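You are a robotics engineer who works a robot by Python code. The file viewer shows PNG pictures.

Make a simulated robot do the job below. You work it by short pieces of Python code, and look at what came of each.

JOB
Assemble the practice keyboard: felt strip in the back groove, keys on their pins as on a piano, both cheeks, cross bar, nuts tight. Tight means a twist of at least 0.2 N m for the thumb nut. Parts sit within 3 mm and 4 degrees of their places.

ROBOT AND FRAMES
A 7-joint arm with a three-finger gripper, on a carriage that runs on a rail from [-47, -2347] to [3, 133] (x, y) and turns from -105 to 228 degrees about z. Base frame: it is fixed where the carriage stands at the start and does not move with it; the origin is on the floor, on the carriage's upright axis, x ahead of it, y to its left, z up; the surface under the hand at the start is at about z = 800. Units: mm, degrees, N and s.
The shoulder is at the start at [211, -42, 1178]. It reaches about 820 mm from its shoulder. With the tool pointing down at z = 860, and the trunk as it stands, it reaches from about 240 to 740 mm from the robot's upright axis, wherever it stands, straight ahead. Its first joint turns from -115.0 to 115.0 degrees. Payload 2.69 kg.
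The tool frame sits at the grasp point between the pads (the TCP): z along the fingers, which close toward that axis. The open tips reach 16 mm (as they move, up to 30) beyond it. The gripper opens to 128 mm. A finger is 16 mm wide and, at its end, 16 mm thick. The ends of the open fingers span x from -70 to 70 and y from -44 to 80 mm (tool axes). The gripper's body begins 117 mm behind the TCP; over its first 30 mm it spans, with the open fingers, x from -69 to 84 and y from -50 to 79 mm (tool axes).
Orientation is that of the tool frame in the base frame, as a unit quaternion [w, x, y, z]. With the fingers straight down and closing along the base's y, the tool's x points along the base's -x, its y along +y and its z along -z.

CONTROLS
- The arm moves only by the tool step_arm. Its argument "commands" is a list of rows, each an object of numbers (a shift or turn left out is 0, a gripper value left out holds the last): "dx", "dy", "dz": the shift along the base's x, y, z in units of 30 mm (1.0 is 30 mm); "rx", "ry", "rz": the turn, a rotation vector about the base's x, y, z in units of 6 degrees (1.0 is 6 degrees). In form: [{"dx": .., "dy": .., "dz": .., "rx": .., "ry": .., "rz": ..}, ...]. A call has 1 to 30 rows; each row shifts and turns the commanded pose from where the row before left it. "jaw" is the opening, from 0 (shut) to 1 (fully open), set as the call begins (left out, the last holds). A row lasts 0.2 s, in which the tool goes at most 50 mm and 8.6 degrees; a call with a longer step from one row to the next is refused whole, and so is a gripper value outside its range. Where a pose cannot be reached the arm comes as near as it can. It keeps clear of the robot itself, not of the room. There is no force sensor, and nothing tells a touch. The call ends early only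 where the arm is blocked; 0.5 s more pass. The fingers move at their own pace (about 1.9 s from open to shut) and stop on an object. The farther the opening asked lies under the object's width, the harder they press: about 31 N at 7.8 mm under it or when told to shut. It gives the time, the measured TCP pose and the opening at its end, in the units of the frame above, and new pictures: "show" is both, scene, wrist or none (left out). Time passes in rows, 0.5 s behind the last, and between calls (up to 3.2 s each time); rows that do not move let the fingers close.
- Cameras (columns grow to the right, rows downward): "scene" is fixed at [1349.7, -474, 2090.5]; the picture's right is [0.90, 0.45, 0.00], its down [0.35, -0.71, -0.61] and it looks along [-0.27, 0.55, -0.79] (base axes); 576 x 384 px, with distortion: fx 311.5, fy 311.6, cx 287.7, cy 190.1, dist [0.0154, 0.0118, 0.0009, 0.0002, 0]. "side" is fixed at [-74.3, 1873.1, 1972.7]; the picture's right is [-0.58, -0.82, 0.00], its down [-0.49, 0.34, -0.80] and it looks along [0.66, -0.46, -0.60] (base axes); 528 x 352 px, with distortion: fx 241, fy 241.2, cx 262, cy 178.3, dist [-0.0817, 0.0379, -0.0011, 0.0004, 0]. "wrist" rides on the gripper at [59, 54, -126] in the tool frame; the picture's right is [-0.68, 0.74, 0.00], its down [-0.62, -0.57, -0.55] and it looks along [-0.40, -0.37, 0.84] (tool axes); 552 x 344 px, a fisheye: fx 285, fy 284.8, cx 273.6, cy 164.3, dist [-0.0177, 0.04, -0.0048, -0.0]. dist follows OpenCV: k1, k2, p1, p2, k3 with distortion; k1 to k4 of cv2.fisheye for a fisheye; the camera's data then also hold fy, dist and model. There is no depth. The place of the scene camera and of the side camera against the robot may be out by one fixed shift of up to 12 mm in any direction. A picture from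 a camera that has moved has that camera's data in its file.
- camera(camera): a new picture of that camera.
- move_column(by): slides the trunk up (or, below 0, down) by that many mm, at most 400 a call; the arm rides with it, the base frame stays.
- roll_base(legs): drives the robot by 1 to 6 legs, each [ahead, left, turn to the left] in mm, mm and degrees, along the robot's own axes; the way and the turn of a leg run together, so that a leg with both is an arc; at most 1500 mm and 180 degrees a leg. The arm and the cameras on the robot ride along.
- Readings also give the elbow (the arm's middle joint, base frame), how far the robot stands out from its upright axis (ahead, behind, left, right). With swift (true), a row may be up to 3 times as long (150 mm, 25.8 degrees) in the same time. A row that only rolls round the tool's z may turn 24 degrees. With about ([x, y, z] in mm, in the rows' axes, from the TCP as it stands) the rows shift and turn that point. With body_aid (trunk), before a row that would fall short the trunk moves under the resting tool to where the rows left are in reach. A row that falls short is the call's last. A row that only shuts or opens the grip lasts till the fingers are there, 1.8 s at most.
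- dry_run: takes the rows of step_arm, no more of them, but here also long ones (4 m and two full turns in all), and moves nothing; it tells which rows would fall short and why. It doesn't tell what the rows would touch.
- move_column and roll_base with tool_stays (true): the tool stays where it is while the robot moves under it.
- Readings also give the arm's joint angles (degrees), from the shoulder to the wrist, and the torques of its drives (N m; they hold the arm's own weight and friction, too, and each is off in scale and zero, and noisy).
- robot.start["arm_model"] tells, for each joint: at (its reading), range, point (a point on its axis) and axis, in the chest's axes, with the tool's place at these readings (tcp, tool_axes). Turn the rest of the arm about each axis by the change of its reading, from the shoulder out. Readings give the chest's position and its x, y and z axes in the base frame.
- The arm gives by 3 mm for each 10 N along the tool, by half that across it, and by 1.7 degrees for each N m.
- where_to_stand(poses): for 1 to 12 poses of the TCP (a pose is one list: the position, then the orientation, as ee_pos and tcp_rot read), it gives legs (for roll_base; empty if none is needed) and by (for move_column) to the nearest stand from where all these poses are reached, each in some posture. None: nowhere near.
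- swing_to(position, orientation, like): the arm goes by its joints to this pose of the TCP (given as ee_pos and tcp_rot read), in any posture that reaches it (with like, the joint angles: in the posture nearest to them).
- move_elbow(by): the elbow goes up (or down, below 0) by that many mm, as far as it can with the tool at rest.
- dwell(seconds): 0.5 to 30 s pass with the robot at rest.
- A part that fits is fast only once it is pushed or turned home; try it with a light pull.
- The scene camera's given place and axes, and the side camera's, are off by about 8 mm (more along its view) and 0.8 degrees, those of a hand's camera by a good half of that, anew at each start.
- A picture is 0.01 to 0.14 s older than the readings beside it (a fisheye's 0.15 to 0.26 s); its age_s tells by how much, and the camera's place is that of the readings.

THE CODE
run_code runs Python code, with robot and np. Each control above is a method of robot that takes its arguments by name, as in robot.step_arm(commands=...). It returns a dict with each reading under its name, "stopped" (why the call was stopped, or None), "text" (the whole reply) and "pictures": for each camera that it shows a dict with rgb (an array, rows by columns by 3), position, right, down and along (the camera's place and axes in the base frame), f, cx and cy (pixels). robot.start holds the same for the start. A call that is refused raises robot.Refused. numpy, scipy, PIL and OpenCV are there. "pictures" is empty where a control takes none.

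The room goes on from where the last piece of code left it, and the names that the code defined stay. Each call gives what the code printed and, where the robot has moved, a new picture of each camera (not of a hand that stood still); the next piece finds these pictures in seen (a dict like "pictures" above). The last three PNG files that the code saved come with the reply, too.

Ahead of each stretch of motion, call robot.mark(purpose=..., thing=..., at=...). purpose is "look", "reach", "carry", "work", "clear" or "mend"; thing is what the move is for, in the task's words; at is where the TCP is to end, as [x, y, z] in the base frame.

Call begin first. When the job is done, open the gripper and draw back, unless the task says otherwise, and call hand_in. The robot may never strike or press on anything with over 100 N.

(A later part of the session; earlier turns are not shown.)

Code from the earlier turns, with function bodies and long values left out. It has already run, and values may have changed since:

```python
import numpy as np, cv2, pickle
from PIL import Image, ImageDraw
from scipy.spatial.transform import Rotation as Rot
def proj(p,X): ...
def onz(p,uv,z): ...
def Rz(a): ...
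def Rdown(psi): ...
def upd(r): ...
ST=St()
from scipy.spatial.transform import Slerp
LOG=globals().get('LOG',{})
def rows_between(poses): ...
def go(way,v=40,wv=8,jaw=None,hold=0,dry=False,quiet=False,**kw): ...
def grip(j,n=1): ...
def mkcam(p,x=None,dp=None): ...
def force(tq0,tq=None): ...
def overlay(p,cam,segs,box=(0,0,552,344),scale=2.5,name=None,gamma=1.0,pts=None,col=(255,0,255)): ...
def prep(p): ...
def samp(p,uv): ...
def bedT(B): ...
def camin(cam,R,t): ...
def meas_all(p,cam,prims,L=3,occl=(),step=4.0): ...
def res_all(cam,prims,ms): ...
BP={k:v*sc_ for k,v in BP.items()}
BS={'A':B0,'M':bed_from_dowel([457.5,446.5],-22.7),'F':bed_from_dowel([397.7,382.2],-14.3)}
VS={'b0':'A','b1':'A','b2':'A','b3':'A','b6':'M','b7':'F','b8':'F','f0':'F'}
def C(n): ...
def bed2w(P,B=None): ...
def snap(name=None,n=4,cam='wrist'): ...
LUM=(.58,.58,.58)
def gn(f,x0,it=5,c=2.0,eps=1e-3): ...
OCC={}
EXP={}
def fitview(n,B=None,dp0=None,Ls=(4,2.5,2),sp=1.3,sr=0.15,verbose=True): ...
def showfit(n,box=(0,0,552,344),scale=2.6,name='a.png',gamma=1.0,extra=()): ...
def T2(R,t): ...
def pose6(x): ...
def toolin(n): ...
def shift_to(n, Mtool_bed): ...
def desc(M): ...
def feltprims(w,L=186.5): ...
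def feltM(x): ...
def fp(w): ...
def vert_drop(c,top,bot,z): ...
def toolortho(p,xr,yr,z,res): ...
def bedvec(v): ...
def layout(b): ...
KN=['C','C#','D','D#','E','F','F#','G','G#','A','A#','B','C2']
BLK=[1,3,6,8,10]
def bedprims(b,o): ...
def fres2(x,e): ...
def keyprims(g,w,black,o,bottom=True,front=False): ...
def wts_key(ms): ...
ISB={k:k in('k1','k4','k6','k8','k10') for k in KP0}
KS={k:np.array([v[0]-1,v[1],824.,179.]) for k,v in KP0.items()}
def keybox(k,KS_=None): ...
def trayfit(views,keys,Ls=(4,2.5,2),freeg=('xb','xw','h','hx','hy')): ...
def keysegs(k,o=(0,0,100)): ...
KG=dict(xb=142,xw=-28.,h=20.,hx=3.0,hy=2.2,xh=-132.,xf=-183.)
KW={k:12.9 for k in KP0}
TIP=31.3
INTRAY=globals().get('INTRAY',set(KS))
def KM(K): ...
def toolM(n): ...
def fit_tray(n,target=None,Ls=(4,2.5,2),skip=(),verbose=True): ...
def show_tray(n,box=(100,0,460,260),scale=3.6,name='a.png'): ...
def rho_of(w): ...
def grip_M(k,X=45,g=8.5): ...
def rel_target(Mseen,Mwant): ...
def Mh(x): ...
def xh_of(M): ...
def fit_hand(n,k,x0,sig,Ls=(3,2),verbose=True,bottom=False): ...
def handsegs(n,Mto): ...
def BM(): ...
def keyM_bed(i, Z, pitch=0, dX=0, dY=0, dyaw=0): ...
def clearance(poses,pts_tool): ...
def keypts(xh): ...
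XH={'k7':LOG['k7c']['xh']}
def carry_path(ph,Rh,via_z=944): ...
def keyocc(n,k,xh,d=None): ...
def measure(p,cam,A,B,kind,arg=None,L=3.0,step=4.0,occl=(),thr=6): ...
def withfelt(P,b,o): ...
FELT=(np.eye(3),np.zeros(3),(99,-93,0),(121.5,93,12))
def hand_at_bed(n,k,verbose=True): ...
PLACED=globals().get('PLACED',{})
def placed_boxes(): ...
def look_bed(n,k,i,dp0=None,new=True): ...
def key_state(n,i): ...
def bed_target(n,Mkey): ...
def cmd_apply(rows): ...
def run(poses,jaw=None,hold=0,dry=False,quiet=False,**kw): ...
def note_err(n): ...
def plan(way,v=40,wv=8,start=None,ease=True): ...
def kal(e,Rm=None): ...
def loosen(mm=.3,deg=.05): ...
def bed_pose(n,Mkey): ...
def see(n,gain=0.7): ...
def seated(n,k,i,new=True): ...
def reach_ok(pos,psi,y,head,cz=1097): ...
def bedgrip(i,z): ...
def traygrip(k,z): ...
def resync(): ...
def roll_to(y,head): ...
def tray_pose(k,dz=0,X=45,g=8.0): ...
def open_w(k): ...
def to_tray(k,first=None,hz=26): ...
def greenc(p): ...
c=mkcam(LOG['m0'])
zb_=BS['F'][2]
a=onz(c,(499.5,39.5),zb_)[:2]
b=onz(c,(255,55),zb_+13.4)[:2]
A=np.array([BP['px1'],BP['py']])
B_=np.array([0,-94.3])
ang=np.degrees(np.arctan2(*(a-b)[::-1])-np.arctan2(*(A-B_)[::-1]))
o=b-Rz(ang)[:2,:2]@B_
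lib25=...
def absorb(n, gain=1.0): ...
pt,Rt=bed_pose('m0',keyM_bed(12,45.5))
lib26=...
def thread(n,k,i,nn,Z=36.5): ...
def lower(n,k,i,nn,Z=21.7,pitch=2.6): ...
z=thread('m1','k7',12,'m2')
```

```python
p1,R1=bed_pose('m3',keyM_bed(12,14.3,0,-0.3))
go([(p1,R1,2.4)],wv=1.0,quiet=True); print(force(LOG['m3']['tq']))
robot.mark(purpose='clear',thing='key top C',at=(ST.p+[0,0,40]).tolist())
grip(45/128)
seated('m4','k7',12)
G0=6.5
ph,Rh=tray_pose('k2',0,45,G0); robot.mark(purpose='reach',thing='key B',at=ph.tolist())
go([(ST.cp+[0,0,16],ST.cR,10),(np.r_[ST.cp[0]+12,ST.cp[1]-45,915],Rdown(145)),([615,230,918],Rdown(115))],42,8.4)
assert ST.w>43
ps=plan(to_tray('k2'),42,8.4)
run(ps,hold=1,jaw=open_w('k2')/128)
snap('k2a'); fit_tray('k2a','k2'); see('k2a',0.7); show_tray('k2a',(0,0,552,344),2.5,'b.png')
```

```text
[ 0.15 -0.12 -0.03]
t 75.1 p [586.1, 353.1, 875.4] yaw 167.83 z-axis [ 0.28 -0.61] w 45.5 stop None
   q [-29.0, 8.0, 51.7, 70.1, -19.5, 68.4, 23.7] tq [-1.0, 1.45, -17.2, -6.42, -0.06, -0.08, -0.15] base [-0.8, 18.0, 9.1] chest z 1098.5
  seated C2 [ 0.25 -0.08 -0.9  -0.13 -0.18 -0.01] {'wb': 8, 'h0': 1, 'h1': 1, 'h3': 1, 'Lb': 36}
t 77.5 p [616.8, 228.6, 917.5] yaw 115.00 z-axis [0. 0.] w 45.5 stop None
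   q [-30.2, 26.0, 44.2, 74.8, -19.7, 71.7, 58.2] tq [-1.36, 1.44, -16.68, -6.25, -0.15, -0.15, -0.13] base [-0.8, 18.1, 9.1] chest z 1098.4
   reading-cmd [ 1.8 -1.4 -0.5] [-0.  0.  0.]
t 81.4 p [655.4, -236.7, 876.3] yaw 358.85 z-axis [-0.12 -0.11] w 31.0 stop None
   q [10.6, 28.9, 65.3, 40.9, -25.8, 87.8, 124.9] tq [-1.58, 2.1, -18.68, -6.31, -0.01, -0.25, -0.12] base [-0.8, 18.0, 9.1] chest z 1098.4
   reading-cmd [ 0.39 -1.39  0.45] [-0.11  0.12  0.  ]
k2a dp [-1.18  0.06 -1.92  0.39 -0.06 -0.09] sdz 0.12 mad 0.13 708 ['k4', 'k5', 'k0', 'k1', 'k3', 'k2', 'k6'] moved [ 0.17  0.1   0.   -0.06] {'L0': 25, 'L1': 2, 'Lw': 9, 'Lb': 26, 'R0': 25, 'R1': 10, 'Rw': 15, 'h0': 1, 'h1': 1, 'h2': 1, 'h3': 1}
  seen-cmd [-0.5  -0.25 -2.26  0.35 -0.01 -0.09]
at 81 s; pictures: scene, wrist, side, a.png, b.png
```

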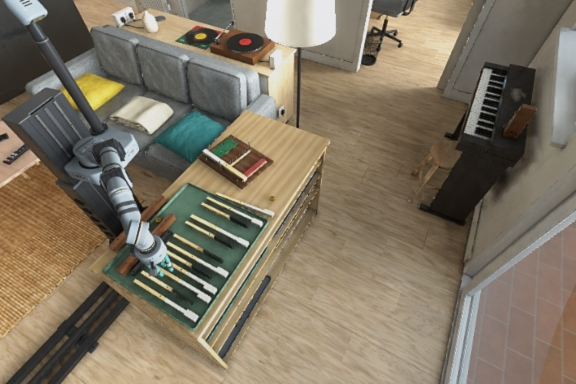

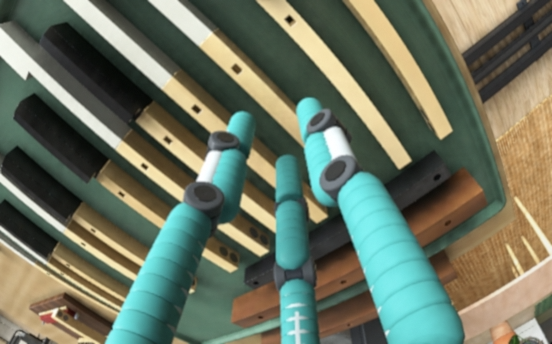

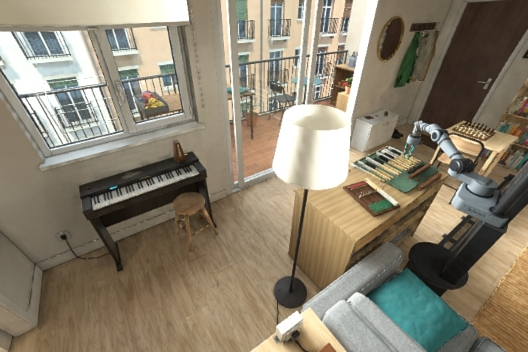

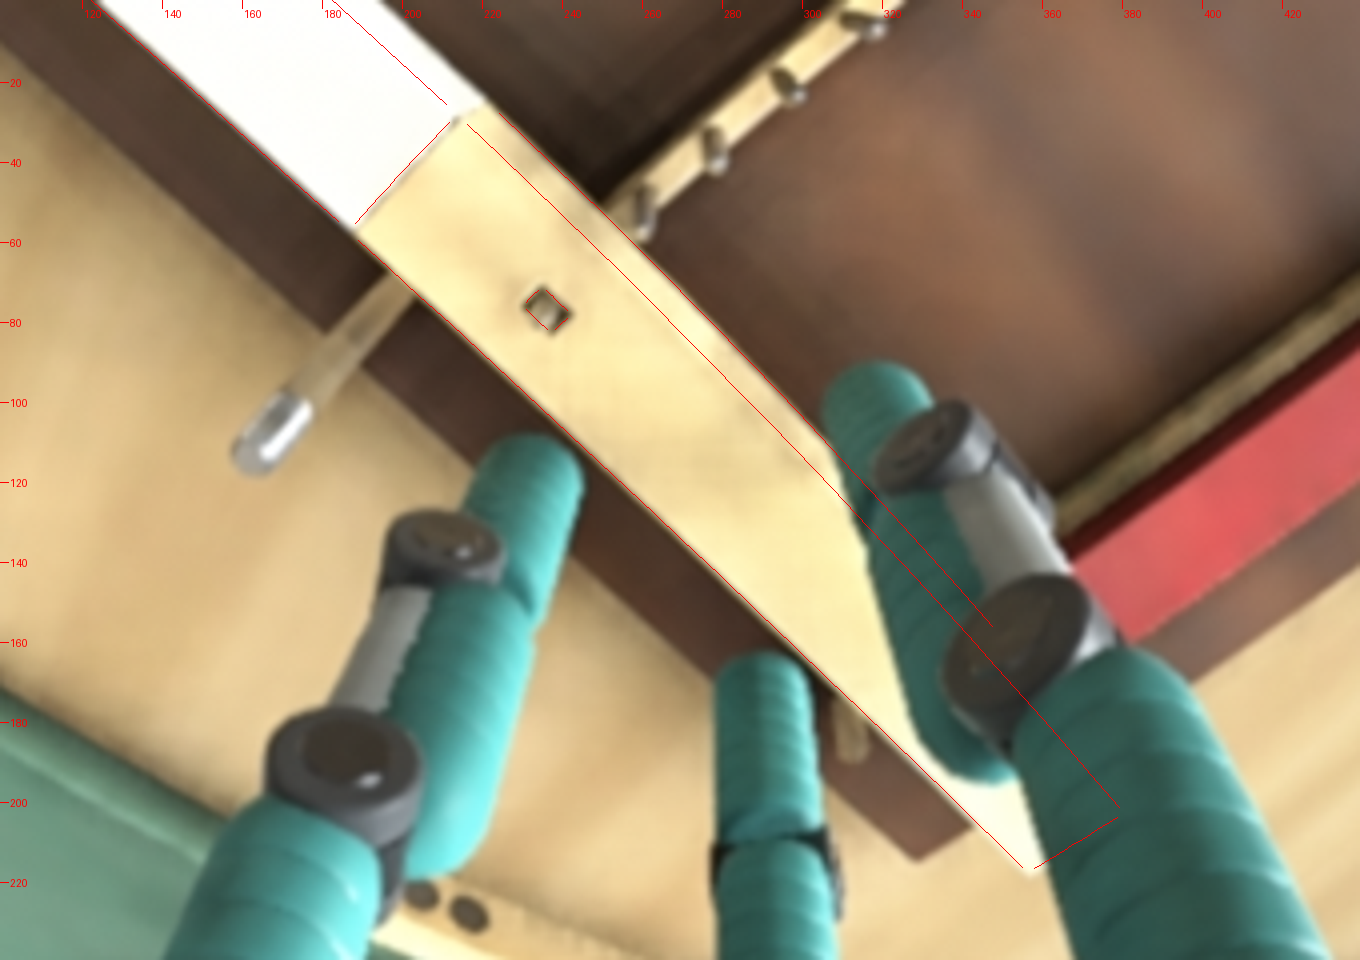

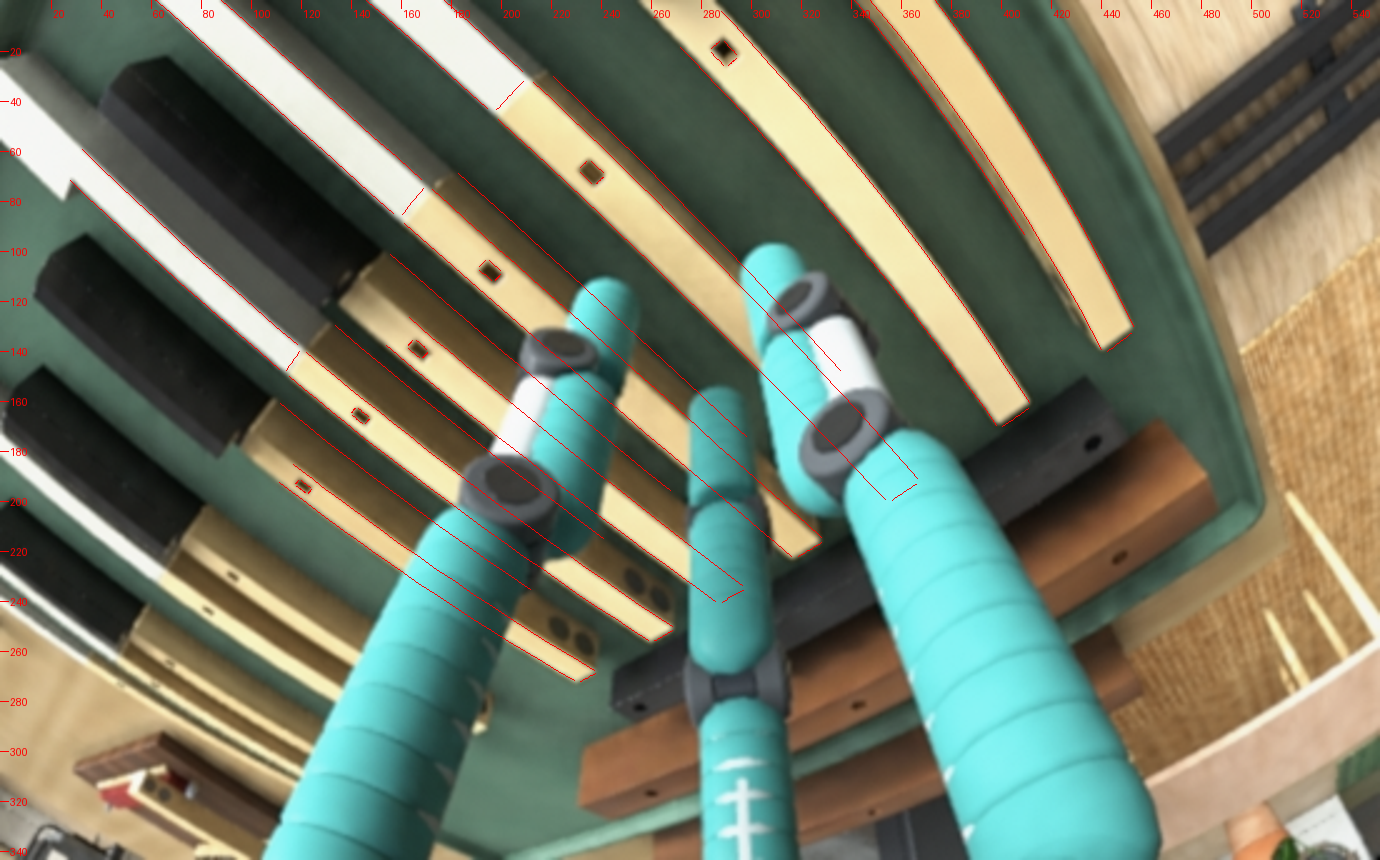

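```python
KS['k7']=np.array([704.55,-45.5,826.55,178.82])
for k in KS:
    if k!='k12': KS[k][2]=826.55
MS=trayfit(['k7a','k7b','t0','k2a'],['k0','k1','k2','k3','k4','k5','k6','k8','k9','k10','k11','k12'],Ls=(2.5,2),freeg=('xb','xw','h'))
fit_tray('k2a','k2'); 
M=toolM('k2a'); ST.cp=(ST.cp+M[:3,3])/2; ST.cR=Slerp([0,1],Rot.from_matrix([ST.cR,M[:3,:3]]))(0.6).as_matrix(); note_err('k2a')
```

```text
{'xb': 140.45, 'xw': -28.6, 'h': 19.66, 'hx': 2.89, 'hy': 2.04, 'xh': -132.0, 'xf': -183.0} [0.45 0.47 0.26 0.21 0.25 0.56 0.58]
k0 [ 699.11 -328.01  826.97  178.83] 12.8
k1 [ 699.91 -286.11  826.97  178.89] 12.97
k2 [ 700.81 -240.93  826.97  178.94] 12.87
k3 [ 701.62 -200.83  826.97  178.91] 12.92
k4 [ 702.32 -165.84  826.97  178.9 ] 12.94
k5 [ 703.03 -130.84  826.97  178.85] 12.86
k6 [704.07 -85.67 826.97 178.87] 12.91
k8 [705.93  -5.64 826.97 178.8 ] 12.96
k9 [706.65  34.34 826.97 178.78] 16.22
k10 [708.34 114.42 826.97 178.78] 13.22
k11 [709.03 155.99 826.97 178.7 ] 13.35
k12 [728.91 213.38 818.78 182.92] 13.21
k7a [ 0.42  0.09 -0.94  0.04 -0.1  -0.07]
k7b [-0.63  0.48  0.04  0.09 -0.03 -0.01]
t0 [ 0.49 -0.22  0.71  0.09  0.04  0.13]
k2a [-0.32 -0.34  0.18  0.08 -0.11  0.05]
k2a dp [-0.3  -0.35  0.17  0.09 -0.09  0.06] sdz 0.10 mad 0.03 700 ['k4', 'k5', 'k0', 'k1', 'k3', 'k2', 'k6'] moved [ 0.03 -0.01  0.   -0.01] {'L0': 25, 'L1': 2, 'Lw': 9, 'Lb': 25, 'R0': 25, 'R1': 10, 'Rw': 14, 'h0': 1, 'h1': 1, 'h2': 1, 'h3': 1}
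  seen-cmd [ 0.37 -0.24  0.71 -0.08 -0.02  0.05]
at 81 s; pictures: none, as the robot has not moved
```

```python
lib27=r'''
def pick(k,g=6.5,X=45):
    pt,Rt=tray_pose(k,0,X,g); pt=pt+Rt@[0,0.4,0]
    go([(np.r_[pt[:2],pt[2]+14],Rt,10),(pt,Rt,8)],hold=0,quiet=True)
    snap(k+'b'); fit_tray(k+'b',k,verbose=False); see(k+'b',0.4)
    x=xh_of(np.linalg.inv(toolM(k+'b'))@KM(KS[k])); print('before closing',x,'force',force(LOG[k+'a']['tq']))
    assert abs(x[1]-rho_of(KW[k])/4)<2.2 and 20.5<x[2]<27.5
    r=upd(robot.step_arm(commands=[dict(dx=0.)],jaw=(open_w(k)-9.5-9)/128)); print('opening',ST.w)
    snap(k+'c'); fit_tray(k+'c',k,verbose=False); xg=xh_of(np.linalg.inv(toolM(k+'c'))@KM(KS[k]))
    XH[k]=fit_hand(k+'c',k,xg,[1,1,.15,.15,.15,.3]); INTRAY.discard(k)
def hoverZ(i): return 50 if (i+1) in BLK else 46
def carry(k,i,via=None,dry=False):
    Mt=BM()@keyM_bed(i,hoverZ(i),dY=0.5)@np.linalg.inv(Mh(XH[k])); ph,Rh=Mt[:3,3],Mt[:3,:3]
    via=via or 921+XH[k][2]
    ps=plan(carry_path(ph,Rh,via),42,8.4); cl=clearance(ps,keypts(XH[k])); print(len(ps),'rows, clearance',cl)
    assert cl[0]>5
    rows=rows_between(ps); t=robot.dry_run(commands=rows[:30])['text']; print(t)
    if dry: return
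    assert 'every row' in t
    robot.mark(purpose='carry',thing='key '+KN[i].replace('C2','top C'),at=(ph-[0,0,hoverZ(i)-20]).tolist())
    run(ps,hold=1); look_bed(k+'d',k,i); see(k+'d',0.65)
    showfit(k+'d',(100,0,552,260),3,extra=handsegs(k+'d',toolin(k+'d')))
'''
open('lib27.py','w').write(lib27); exec(lib27)
pick('k2'); carry('k2',11)
```

```text
seen-cmd [ 0.58  0.42  2.67  0.02 -0.05  0.06]
before closing [44.45  4.85 27.51 -0.02 -0.04  0.08] force [-0.   -0.03  1.6 ]
Traceback (most recent call last):
  File "code74", line 26, in <module>
    pick('k2'); carry('k2',11)
    ~~~~^^^^^^
AssertionError
at 83 s; pictures: scene, wrist, side
```

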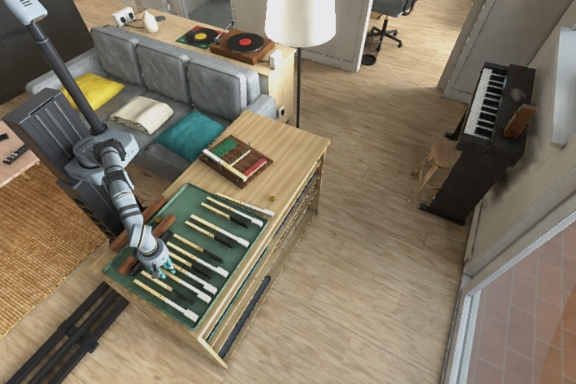

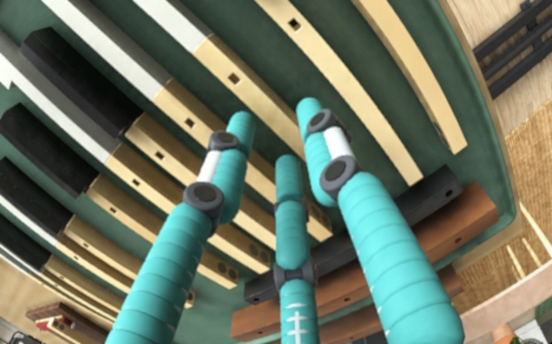

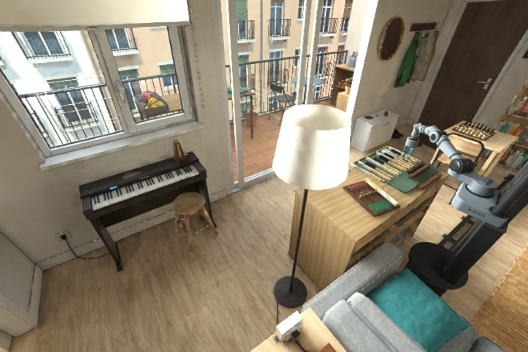

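```python
snap('k2b'); fit_tray('k2b','k2'); print(xh_of(np.linalg.inv(toolM('k2b'))@KM(KS['k2']))); note_err('k2b'); print(ST.p,ST.cp,mkcam(LOG['k2b'])['T'],ST.r['chest position'])
```

```text
k2b dp [-0.55  0.42  2.04  0.08 -0.13  0.08] sdz 0.08 mad 0.03 752 ['k4', 'k5', 'k0', 'k1', 'k3', 'k2', 'k6'] moved [ 0.01 -0.    0.    0.  ] {'L0': 28, 'L1': 2, 'Lw': 11, 'Lb': 26, 'R0': 27, 'R1': 10, 'Rw': 17, 'h0': 1, 'h1': 1, 'h2': 1, 'h3': 1}
[44.45  4.85 27.52 -0.02 -0.05  0.07]
  seen-cmd [ 0.36  0.26  1.61  0.01 -0.03  0.04]
[ 657.5 -236.4  852.6] [ 656.17 -235.57  852.84] [ 657.08 -235.74  852.41] [-0.1, 17.5, 1098.4]
at 83 s; pictures: none, as the robot has not moved
```

```python
lib28=r'''
def pick(k,g=6.5,X=45,first=True):
    pt,Rt=tray_pose(k,0,X,g); pt=pt+Rt@[0,0.4,0]
    if first:
        go([(np.r_[pt[:2],pt[2]+14],Rt,10),(pt,Rt,8)],quiet=True)
        snap(k+'b'); fit_tray(k+'b',k,verbose=False); see(k+'b',0.5)
    x=xh_of(np.linalg.inv(toolM(k+'b'))@KM(KS[k])); print('before closing',x,'force',force(LOG[k+'a']['tq']))
    assert abs(x[1]-rho_of(KW[k])/4)<2.4 and 20.5<x[2]<30
    if x[2]>TIP-g+1.6 or x[2]<TIP-g-2:
        go([(ST.cp-[0,0,(x[2]-TIP+g)*0.85],ST.cR)],v=4,quiet=True)
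    r=upd(robot.step_arm(commands=[dict(dx=0.)],jaw=(open_w(k)-9.5-9)/128)); print('opening',ST.w)
    snap(k+'c'); fit_tray(k+'c',k,verbose=False); see(k+'c',0.3); xg=xh_of(np.linalg.inv(toolM(k+'c'))@KM(KS[k]))
    XH[k]=fit_hand(k+'c',k,xg,[1,1,.15,.15,.15,.3]); INTRAY.discard(k)
    assert XH[k][2]<28.3 and abs(ST.w-(open_w(k)-10))<2
'''
open('lib28.py','w').write(lib28); exec(lib28)
pick('k2',first=False); carry('k2',11)
```

```text
before closing [44.45  4.85 27.52 -0.02 -0.05  0.07] force [-0.   -0.03  1.6 ]
opening 21.6
  seen-cmd [ 0.19 -0.66  0.45 -0.04 -0.06  0.05]
k2c in hand [44.91  4.27 24.11  0.01 -0.07 -0.08] sd [0.1  0.06 0.15 0.15 0.15 0.07] mad 0.05 {'L0': 28, 'Lw': 11, 'R0': 21, 'R1': 4, 'Rw': 17, 'h0': 1, 'h1': 1, 'h2': 1, 'h3': 1}
27 rows, clearance (np.float64(6.4), 15.75, -1)
every row is in reach
t 89.9 p [591.5, 372.0, 903.8] yaw 167.60 z-axis [0.37 0.19] w 21.6 stop None
   q [-29.8, 7.6, 52.5, 61.3, -21.9, 77.8, 21.6] tq [-1.1, 1.79, -18.16, -6.57, 0.03, -0.25, -0.12] base [-0.8, 18.0, 9.1] chest z 1098.5
   reading-cmd [-1.28 -1.24 -0.41] [ 0.17 -0.43  0.04]
k2d in hand [44.29  4.41 24.12 -0.01 -0.07 -0.08] change [-0.61  0.14  0.01 -0.02 -0.01  0.  ] mad 0.06 {'R0': 20, 'Rw': 17, 'h0': 1, 'h1': 1, 'h2': 1, 'h3': 1}
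k2d dp [ 0.06  0.46  2.88 -0.01  0.19  0.1 ] sd [0.11 0.13 0.14] n 296 mad 0.1
  B: hole underside dX -0.08 dY 1.48 Z 47.61 | front dY 1.79 Z 47.40 | yaw -0.12 nose-down 0.08 roll 0.27
  seen-cmd [-0.62  0.7   1.66  0.24 -0.12 -0.11]
at 90 s; pictures: scene, wrist, side, a.png
```

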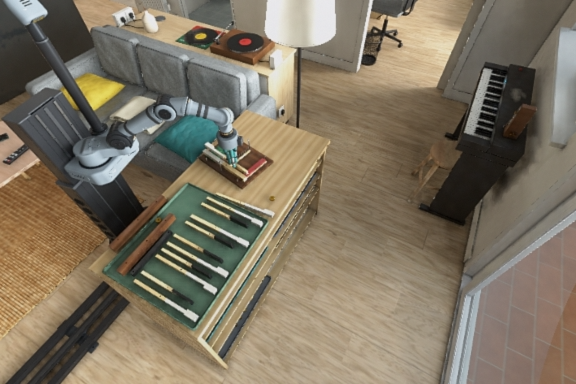

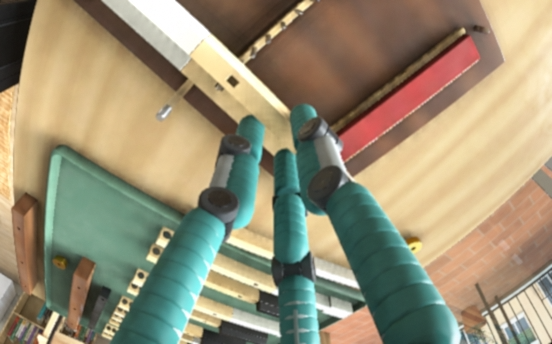

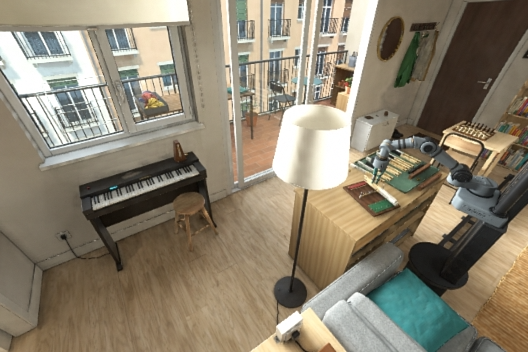

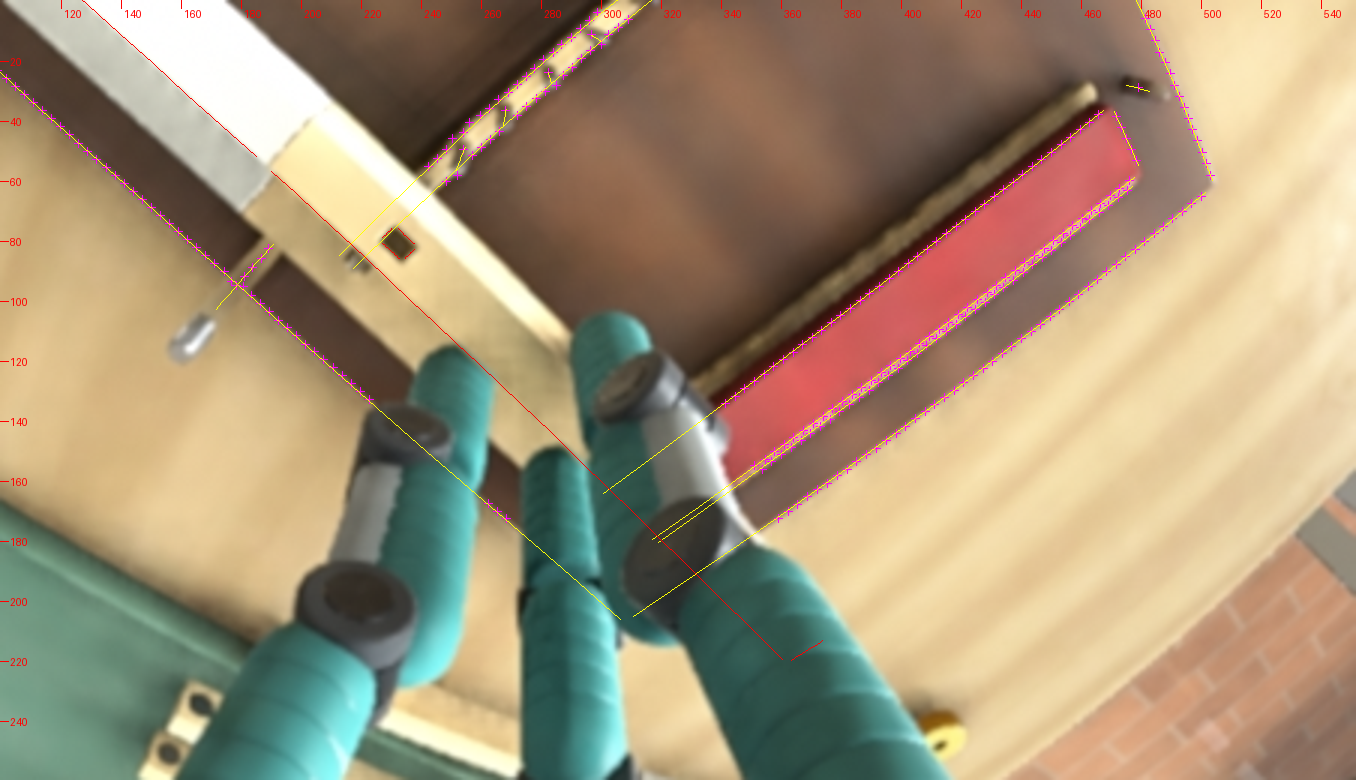

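```python
lib29=r'''
def lower(n,k,i,nn,Z=None,pitch=None,dyaw=-0.1):
    g=TIP-XH[k][2]; pitch=pitch or (3.0 if i in BLK else 2.5)
    Z=Z or 33.0+1.2-20-20*np.tan(np.radians(pitch))+g
    p1,R1=bed_pose(n,keyM_bed(i,Z+8,pitch,0.3,0,dyaw)); p2,R2=bed_pose(n,keyM_bed(i,Z,pitch,0.3,0,dyaw))
    go([(p1,R1,4),(p2,R2,2.6)],wv=1.5,hold=1,quiet=True); print('aim Z %.1f'%Z,'force',force(LOG[n]['tq']))
    M=look_bed(nn,k,i); see(nn,0.45); return M
'''
open('lib29.py','w').write(lib29); exec(lib29)
z=thread('k2d','k2',11,'k2e')
if z<38.7:
    M=lower('k2e','k2',11,'k2f')
    showfit('k2f',(100,0,440,240),4,extra=handsegs('k2f',toolin('k2f')))
```

```text
force [-0.24 -0.17  0.36]
k2e in hand [44.27  4.36 24.1   0.   -0.02 -0.08] change [-0.64  0.09 -0.01 -0.01  0.05 -0.  ] mad 0.00 {'R0': 22, 'R1': 4, 'Rw': 17, 'h0': 1, 'h1': 1, 'h2': 1, 'h3': 1}
k2e dp [1.   0.17 1.58 0.01 0.11 0.01] sd [0.09 0.12 0.13] n 306 mad 0.15
  B: hole underside dX 0.30 dY 0.79 Z 35.58 | front dY 1.08 Z 35.40 | yaw -0.11 nose-down 0.07 roll 0.29
  seen-cmd [ 0.3   0.47 -0.87  0.27 -0.19 -0.11]
aim Z 20.5 force [ 0.25 -0.21 -0.41]
k2f in hand [44.35  4.39 24.11  0.01 -0.31 -0.07] change [-0.56  0.12 -0.    0.   -0.24  0.01] mad 0.06 {'R0': 22, 'R1': 4, 'Rw': 17, 'h0': 1, 'h1': 1, 'h2': 1, 'h3': 1}
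k2f dp [ 1.31  1.38  0.85 -0.02  0.35  0.06] sd [0.07 0.1  0.12] n 317 mad 0.2
  B: hole underside dX 1.12 dY 0.49 Z 19.33 | front dY 0.43 Z 12.04 | yaw 0.02 nose-down 2.69 roll -0.11
  seen-cmd [ 1.    0.44 -1.25 -0.08  0.12  0.13]
at 93 s; pictures: scene, wrist, side, a.png
```

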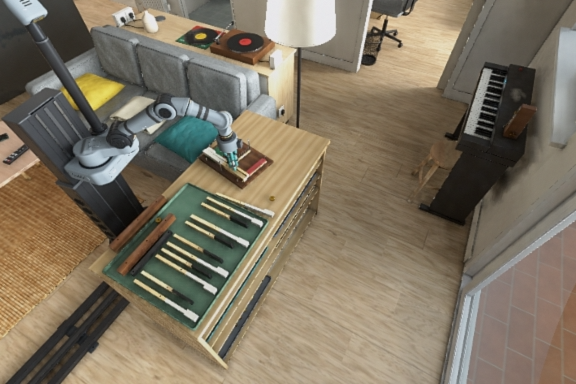

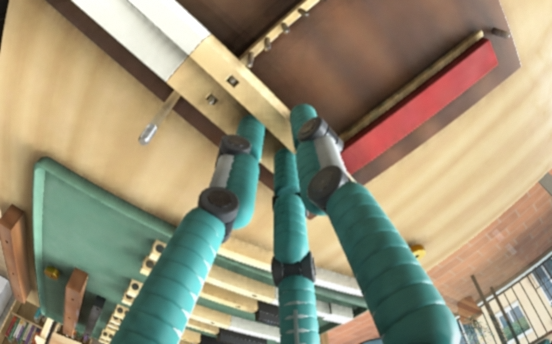

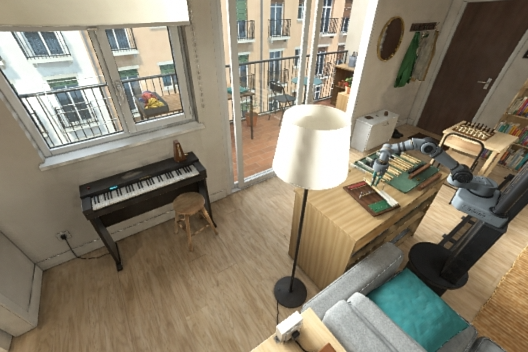

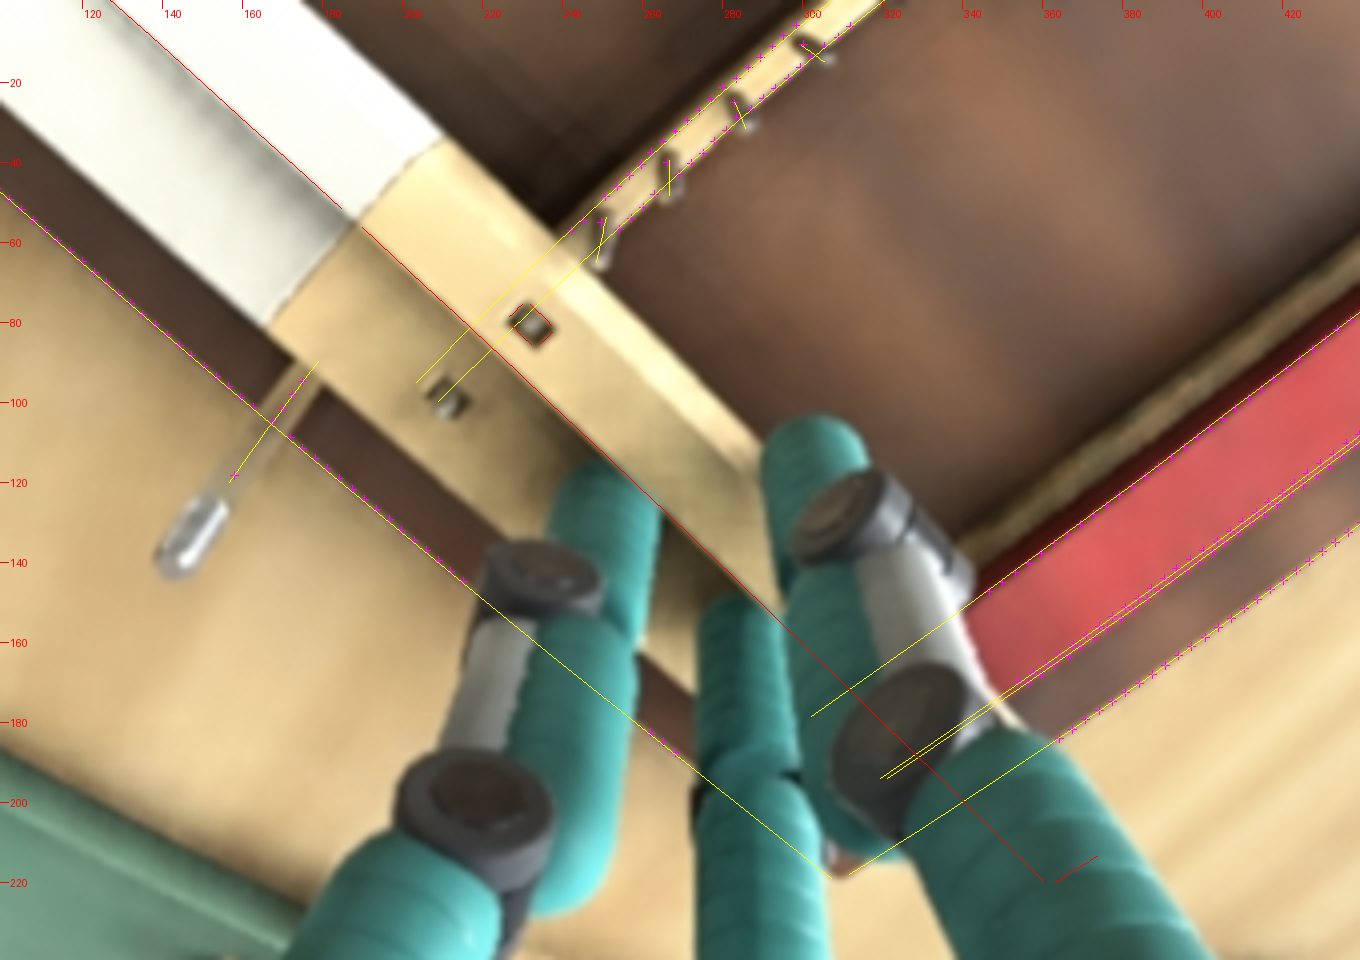

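```python
lib30=r'''
def release(k,i,nxt=None):
    w=max(open_w(k),open_w(nxt) if nxt else 0)
    robot.mark(purpose='clear',thing='key '+KN[i],at=(ST.p+[0,0,20]).tolist())
    upd(robot.step_arm(commands=[dict(dx=0.)],jaw=w/128)); print('opening',ST.w)
    seated(k+'g',k,i)
    return LOG[k+'g']['seat']
def seated(n,k,i,new=True):
    if new: snap(n)
    PLACED[i]=k; EXP[n]=withfelt; OCC[n]=[FELT]+placed_boxes(); fitview(n,verbose=False)
    p=prep(LOG[n]); cb=camin(C(n),*bedT(BS['F'])); x0=np.array([0,layout(BP)[i],BP['hr']+19.4,0,0.45,0]); x=x0.copy()
    for L in (3,2):
        R,t=pose6(x); cam=camin(cb,R,t); pr=keyprims(KG,KW[k],ISB[k],cam['position'],False); pr={a:v for a,v in pr.items() if a[0]=='h' or a in('back','wb')}
        pr['Lb']=((-25 if ISB[k] else -100,KW[k]/2,-20),(90,KW[k]/2,-20),'edge',((0,0,1),LUM))
        ms=meas_all(p,cam,pr,L); w=wts_key(ms)
        def f(x): return res_all(camin(cb,*pose6(x)),pr,ms)*w/0.4,(x-x0)/np.array([1.5,.4,2.5,.3,1.5,.15])
        x,Cv=gn(f,x,4,c=1.5)
    print('  seated',KN[i],x-x0,{a:len(v) for a,v in ms.items()}); p['seat']=x-x0
    R,t=pose6(x0); segs=[(R@np.array(v[0])+t,R@np.array(v[1])+t,(255,0,0)) for v in keyprims(KG,KW[k],ISB[k],cam['position'],True).values()]
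    return overlay(p,cb,segs,(100,0,400,220),4,'seat.png')
def fetch(k,name,hz=26):
    ph,Rh=tray_pose(k,0,45,6.5); robot.mark(purpose='reach',thing='key '+name,at=ph.tolist())
    ps=plan(to_tray(k,912,hz),42,8.4); t=robot.dry_run(commands=rows_between(ps)[:30])['text']; print(len(ps),t); assert 'every row' in t
    run(ps,hold=1,quiet=True); snap(k+'a'); fit_tray(k+'a',k); see(k+'a',0.7); show_tray(k+'a',(0,0,552,344),2,'tray.png')
'''
open('lib30.py','w').write(lib30); exec(lib30)
s_=release('k2',11,'k1')
assert abs(s_[2])<2.2
fetch('k1','A#')
```

```text
opening 31.2
  seated B [ 1.19  0.05 -0.68 -0.12 -0.05  0.01] {'wb': 4, 'h0': 1, 'h1': 1, 'h3': 1, 'Lb': 38}
25 every row is in reach
k1a dp [-0.63 -0.46  0.66  0.06 -0.08  0.02] sdz 0.20 mad 0.04 483 ['k4', 'k5', 'k0', 'k1', 'k3'] moved [ 0.28 -0.05  0.   -0.01] {'L0': 18, 'L1': 2, 'Lb': 25, 'R0': 17, 'R1': 10, 'h0': 1, 'h1': 1, 'h2': 1, 'h3': 1}
  seen-cmd [-0.45 -1.33 -0.01  0.35  0.23  0.23]
at 99 s; pictures: scene, wrist, side, seat.png, tray.png
```

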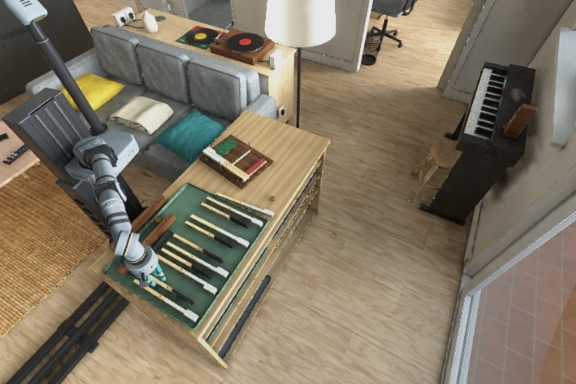

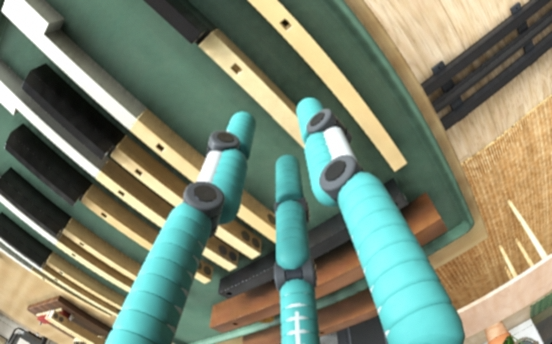

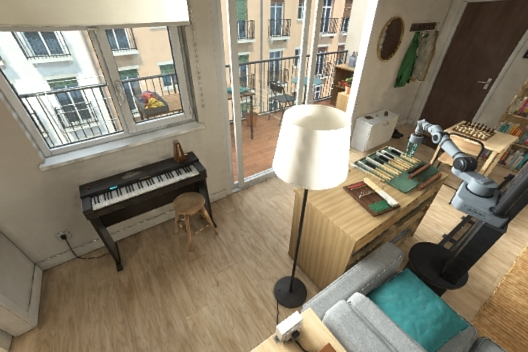

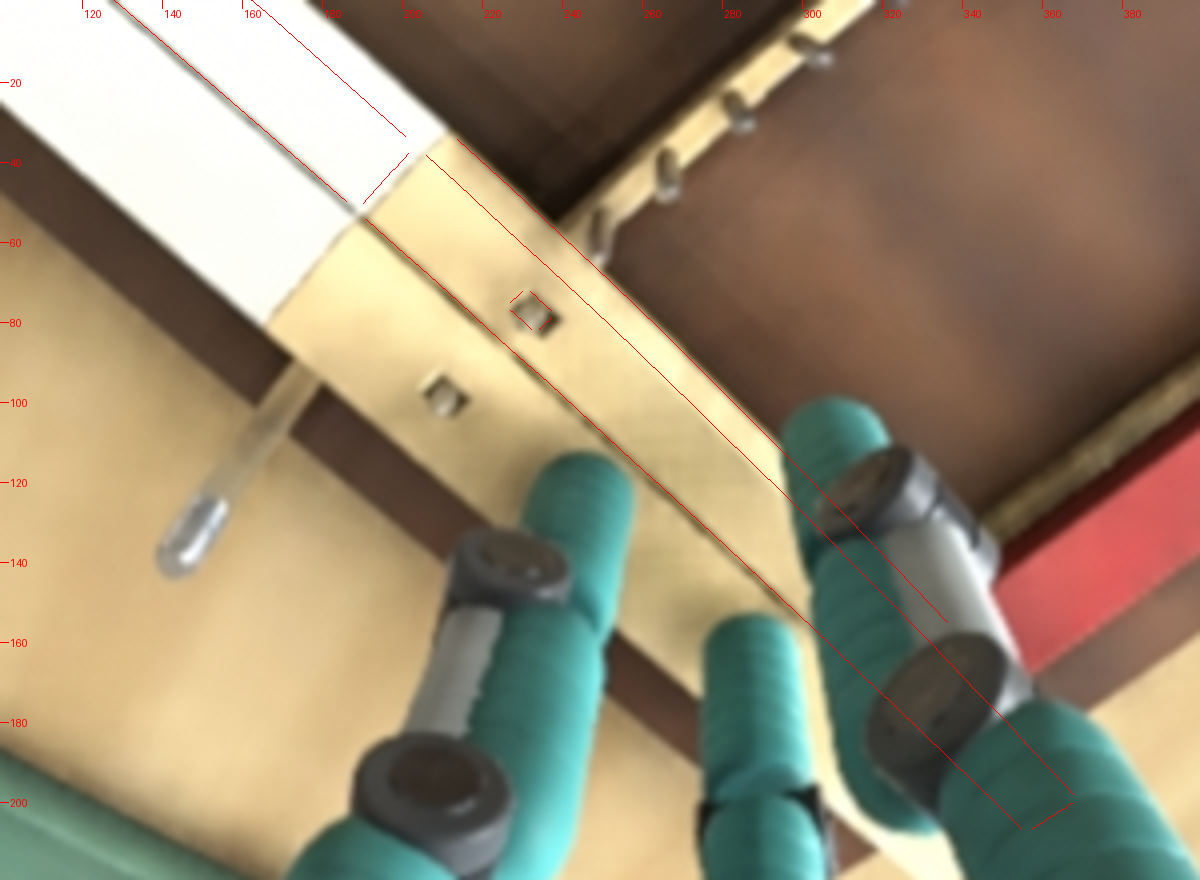

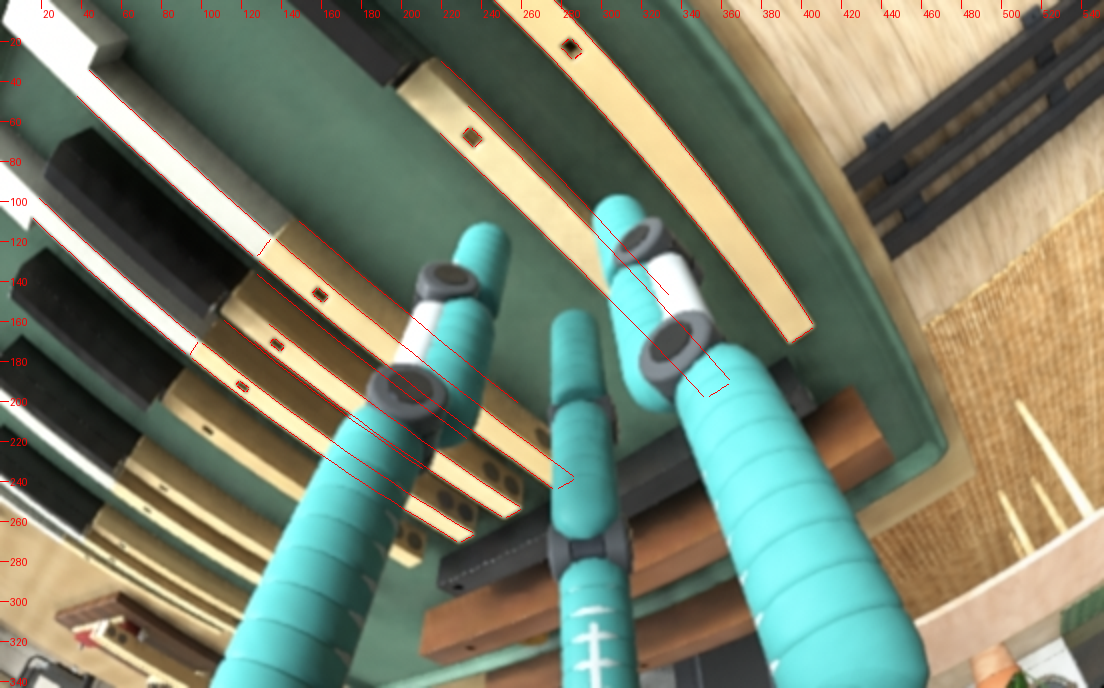

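```python
def keyplane(n,k,yk,xr,zr,res=8):
    cam=camin(C(n),*bedT(KS[k])); X,Z=np.meshgrid(np.arange(xr[0],xr[1],1/res),np.arange(zr[1],zr[0],-1/res))
    im=np.clip(samp(prep(LOG[n]),proj(cam,np.stack([X,np.full_like(X,yk),Z],-1))),0,255); im=Image.fromarray((255*(im/255)**0.55).astype(np.uint8)); d=ImageDraw.Draw(im)
    for x in range(xr[0],xr[1],5):
        d.line([((x-xr[0])*res,0),((x-xr[0])*res,6)],fill=(255,0,0)); d.text(((x-xr[0])*res,8),str(x),fill=(255,0,0))
        for z in range(zr[0],zr[1],5): d.point([((x-xr[0])*res,(zr[1]-z)*res)],fill=(255,0,0)); d.point([((x-xr[0])*res+1,(zr[1]-z)*res)],fill=(255,0,0))
    for z in range(zr[0],zr[1],5): d.text((0,(zr[1]-z)*res),str(z),fill=(255,0,0))
    return np.array(im)
a=keyplane('k1a','k4',6.4,(-150,-20),(-25,25)); b=keyplane('k1a','k3',6.4,(-150,-20),(-25,10)); c_=keyplane('t0','k10',-6.4,(-150,-20),(-25,25))
Image.fromarray(np.vstack([a,b,c_])).save('a.png')
```

```text
at 99 s; pictures: a.png
```

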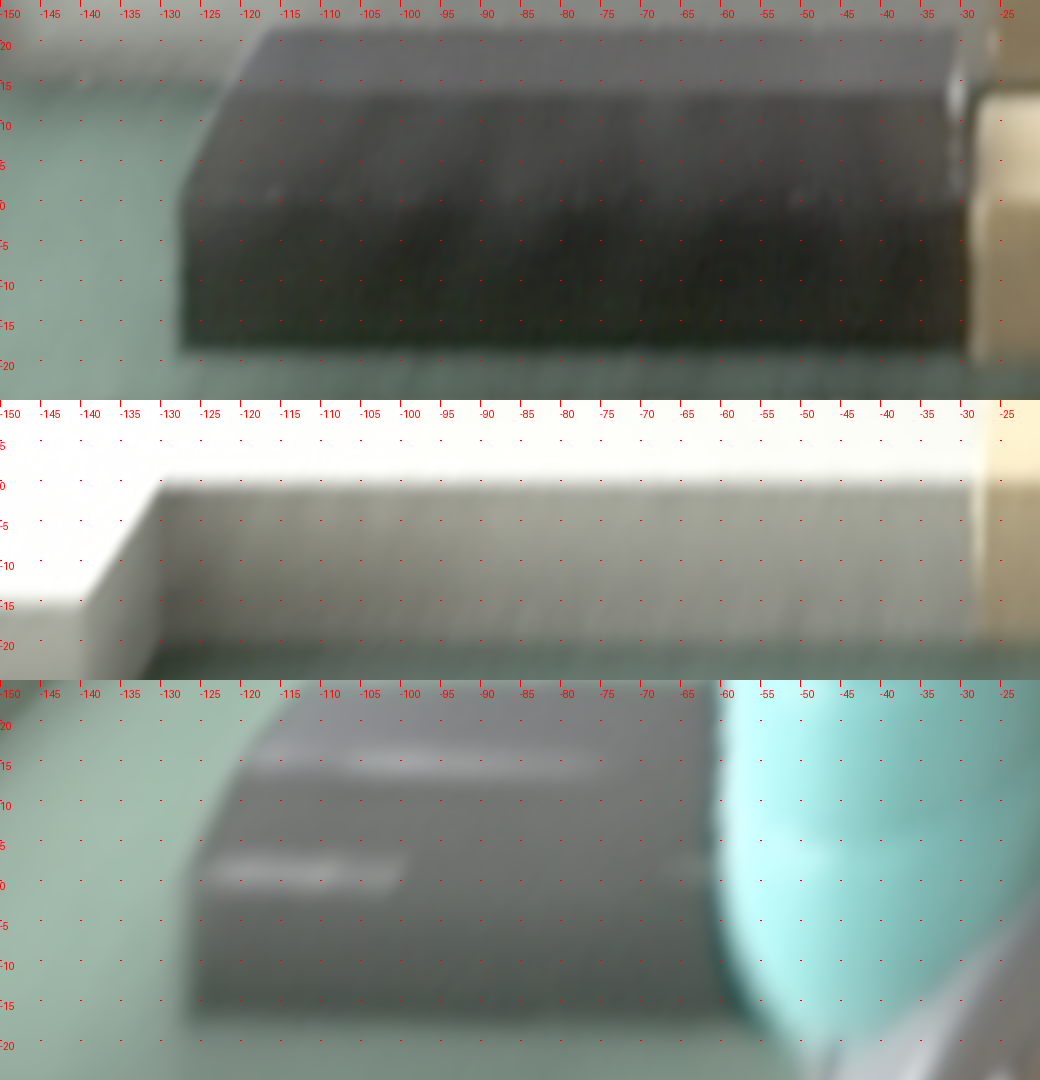

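```python
lib31=r'''
def DX(i): return 0.6 if i in BLK else -0.1
def thread(n,k,i,nn,Z=36.5):
    pt,Rt=bed_pose(n,keyM_bed(i,Z,0,DX(i)-.2,0,-0.05)); ph,_=bed_pose(n,keyM_bed(i,44.3,0,DX(i)-.2,0,-0.05))
    way=[(ph,Rt,1.6),(pt,Rt,2.6)]
    if ST.cp[2]-ph[2]>4.5: way=[(np.r_[ph[:2],ST.cp[2]-2.5],Rt,2),(ph,Rt,2.6),(pt,Rt,2.6)]
    go(way,wv=1,hold=1,quiet=True); print('force',force(LOG[n]['tq']))
    M=look_bed(nn,k,i); see(nn,0.45); return (M@[0,0,-20,1])[2]
def lower(n,k,i,nn,Z=None,pitch=None,dyaw=-0.08):
    g=TIP-XH[k][2]; pitch=pitch or (3.0 if i in BLK else 2.5)
    Z=Z or 33.0+1.2-20-20*np.tan(np.radians(pitch))+g
    p1,R1=bed_pose(n,keyM_bed(i,Z+8,pitch,DX(i)+.1,0,dyaw)); p2,R2=bed_pose(n,keyM_bed(i,Z,pitch,DX(i)+.1,0,dyaw))
    go([(p1,R1,4),(p2,R2,2.6)],wv=1.5,hold=1,quiet=True); F=force(LOG[n]['tq']); print('aim Z %.1f'%Z,'force',F)
    M=look_bed(nn,k,i); see(nn,0.45)
    showfit(nn,(100,0,440,240),3,extra=handsegs(nn,toolin(nn)))
    fz=(M@[BP['xb'] if i in BLK else BP['xw'],0,-20,1])[2]
    return fz,F
def carry(k,i,via=None,dry=False):
    Mt=BM()@keyM_bed(i,hoverZ(i),dX=DX(i)-.2,dY=0.2)@np.linalg.inv(Mh(XH[k])); ph,Rh=Mt[:3,3],Mt[:3,:3]
    via=via or 923+XH[k][2]
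    way=carry_path(ph,Rh,via); way[1]=(way[1][0]+[0,0,8],way[1][1]); way[2]=(way[2][0]+[0,-20,0],way[2][1])
    ps=plan(way,42,8.4); cl=clearance(ps,keypts(XH[k])); print(len(ps),'rows, clearance',cl)
    assert cl[0]>6
    rows=rows_between(ps); t=robot.dry_run(commands=rows[:30])['text']; print(t)
    if dry: return
    assert 'every row' in t
    robot.mark(purpose='carry',thing='key '+KN[i].replace('C2','top C'),at=(ph-[0,0,hoverZ(i)-20]).tolist())
    run(ps,hold=1,quiet=True); M=look_bed(k+'d',k,i); see(k+'d',0.65)
    showfit(k+'d',(100,0,552,260),2.5,'hover.png',extra=handsegs(k+'d',toolin(k+'d')))
    hb=M@[0,0,-20,1]; return abs(hb[0])<3.5 and abs(hb[1]-layout(BP)[i])<3 and hb[2]>42.8
'''
open('lib31.py','w').write(lib31); exec(lib31)
pick('k1'); ok=carry('k1',10); print(ok)
```

```text
seen-cmd [-0.99 -1.4  -0.42 -0.14 -0.09 -0.24]
before closing [45.78  2.66 24.46  0.13 -0.09 -0.28] force [-0.95 -0.09  1.12]
opening 21.6
  seen-cmd [-0.45 -0.32 -0.41 -0.1  -0.1  -0.12]
k1c in hand [44.91  4.19 24.36  0.12 -0.13 -0.21] sd [0.08 0.07 0.15 0.15 0.15 0.13] mad 0.16 {'L0': 19, 'R0': 13, 'R1': 4, 'h0': 1, 'h1': 1, 'h2': 1, 'h3': 1}
28 rows, clearance (np.float64(9.1), 16.0, -1)
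every row is in reach
k1d in hand [44.31  4.32 24.37  0.11  0.06 -0.22] change [-0.61  0.12  0.01 -0.02  0.19 -0.01] mad 0.08 {'R0': 12, 'R1': 4, 'h0': 1, 'h1': 1, 'h2': 1, 'h3': 1}
k1d dp [ 0.6  -0.11  1.55  0.01  0.13  0.01] sd [0.1  0.13 0.12] n 292 mad 0.1
  A#: hole underside dX 0.42 dY 1.40 Z 45.92 | front dY 1.31 Z 47.09 | yaw 0.05 nose-down -0.62 roll 0.21
  seen-cmd [ 0.02  0.97 -0.43  0.29  0.38  0.04]
True
at 108 s; pictures: scene, wrist, side, hover.png
```

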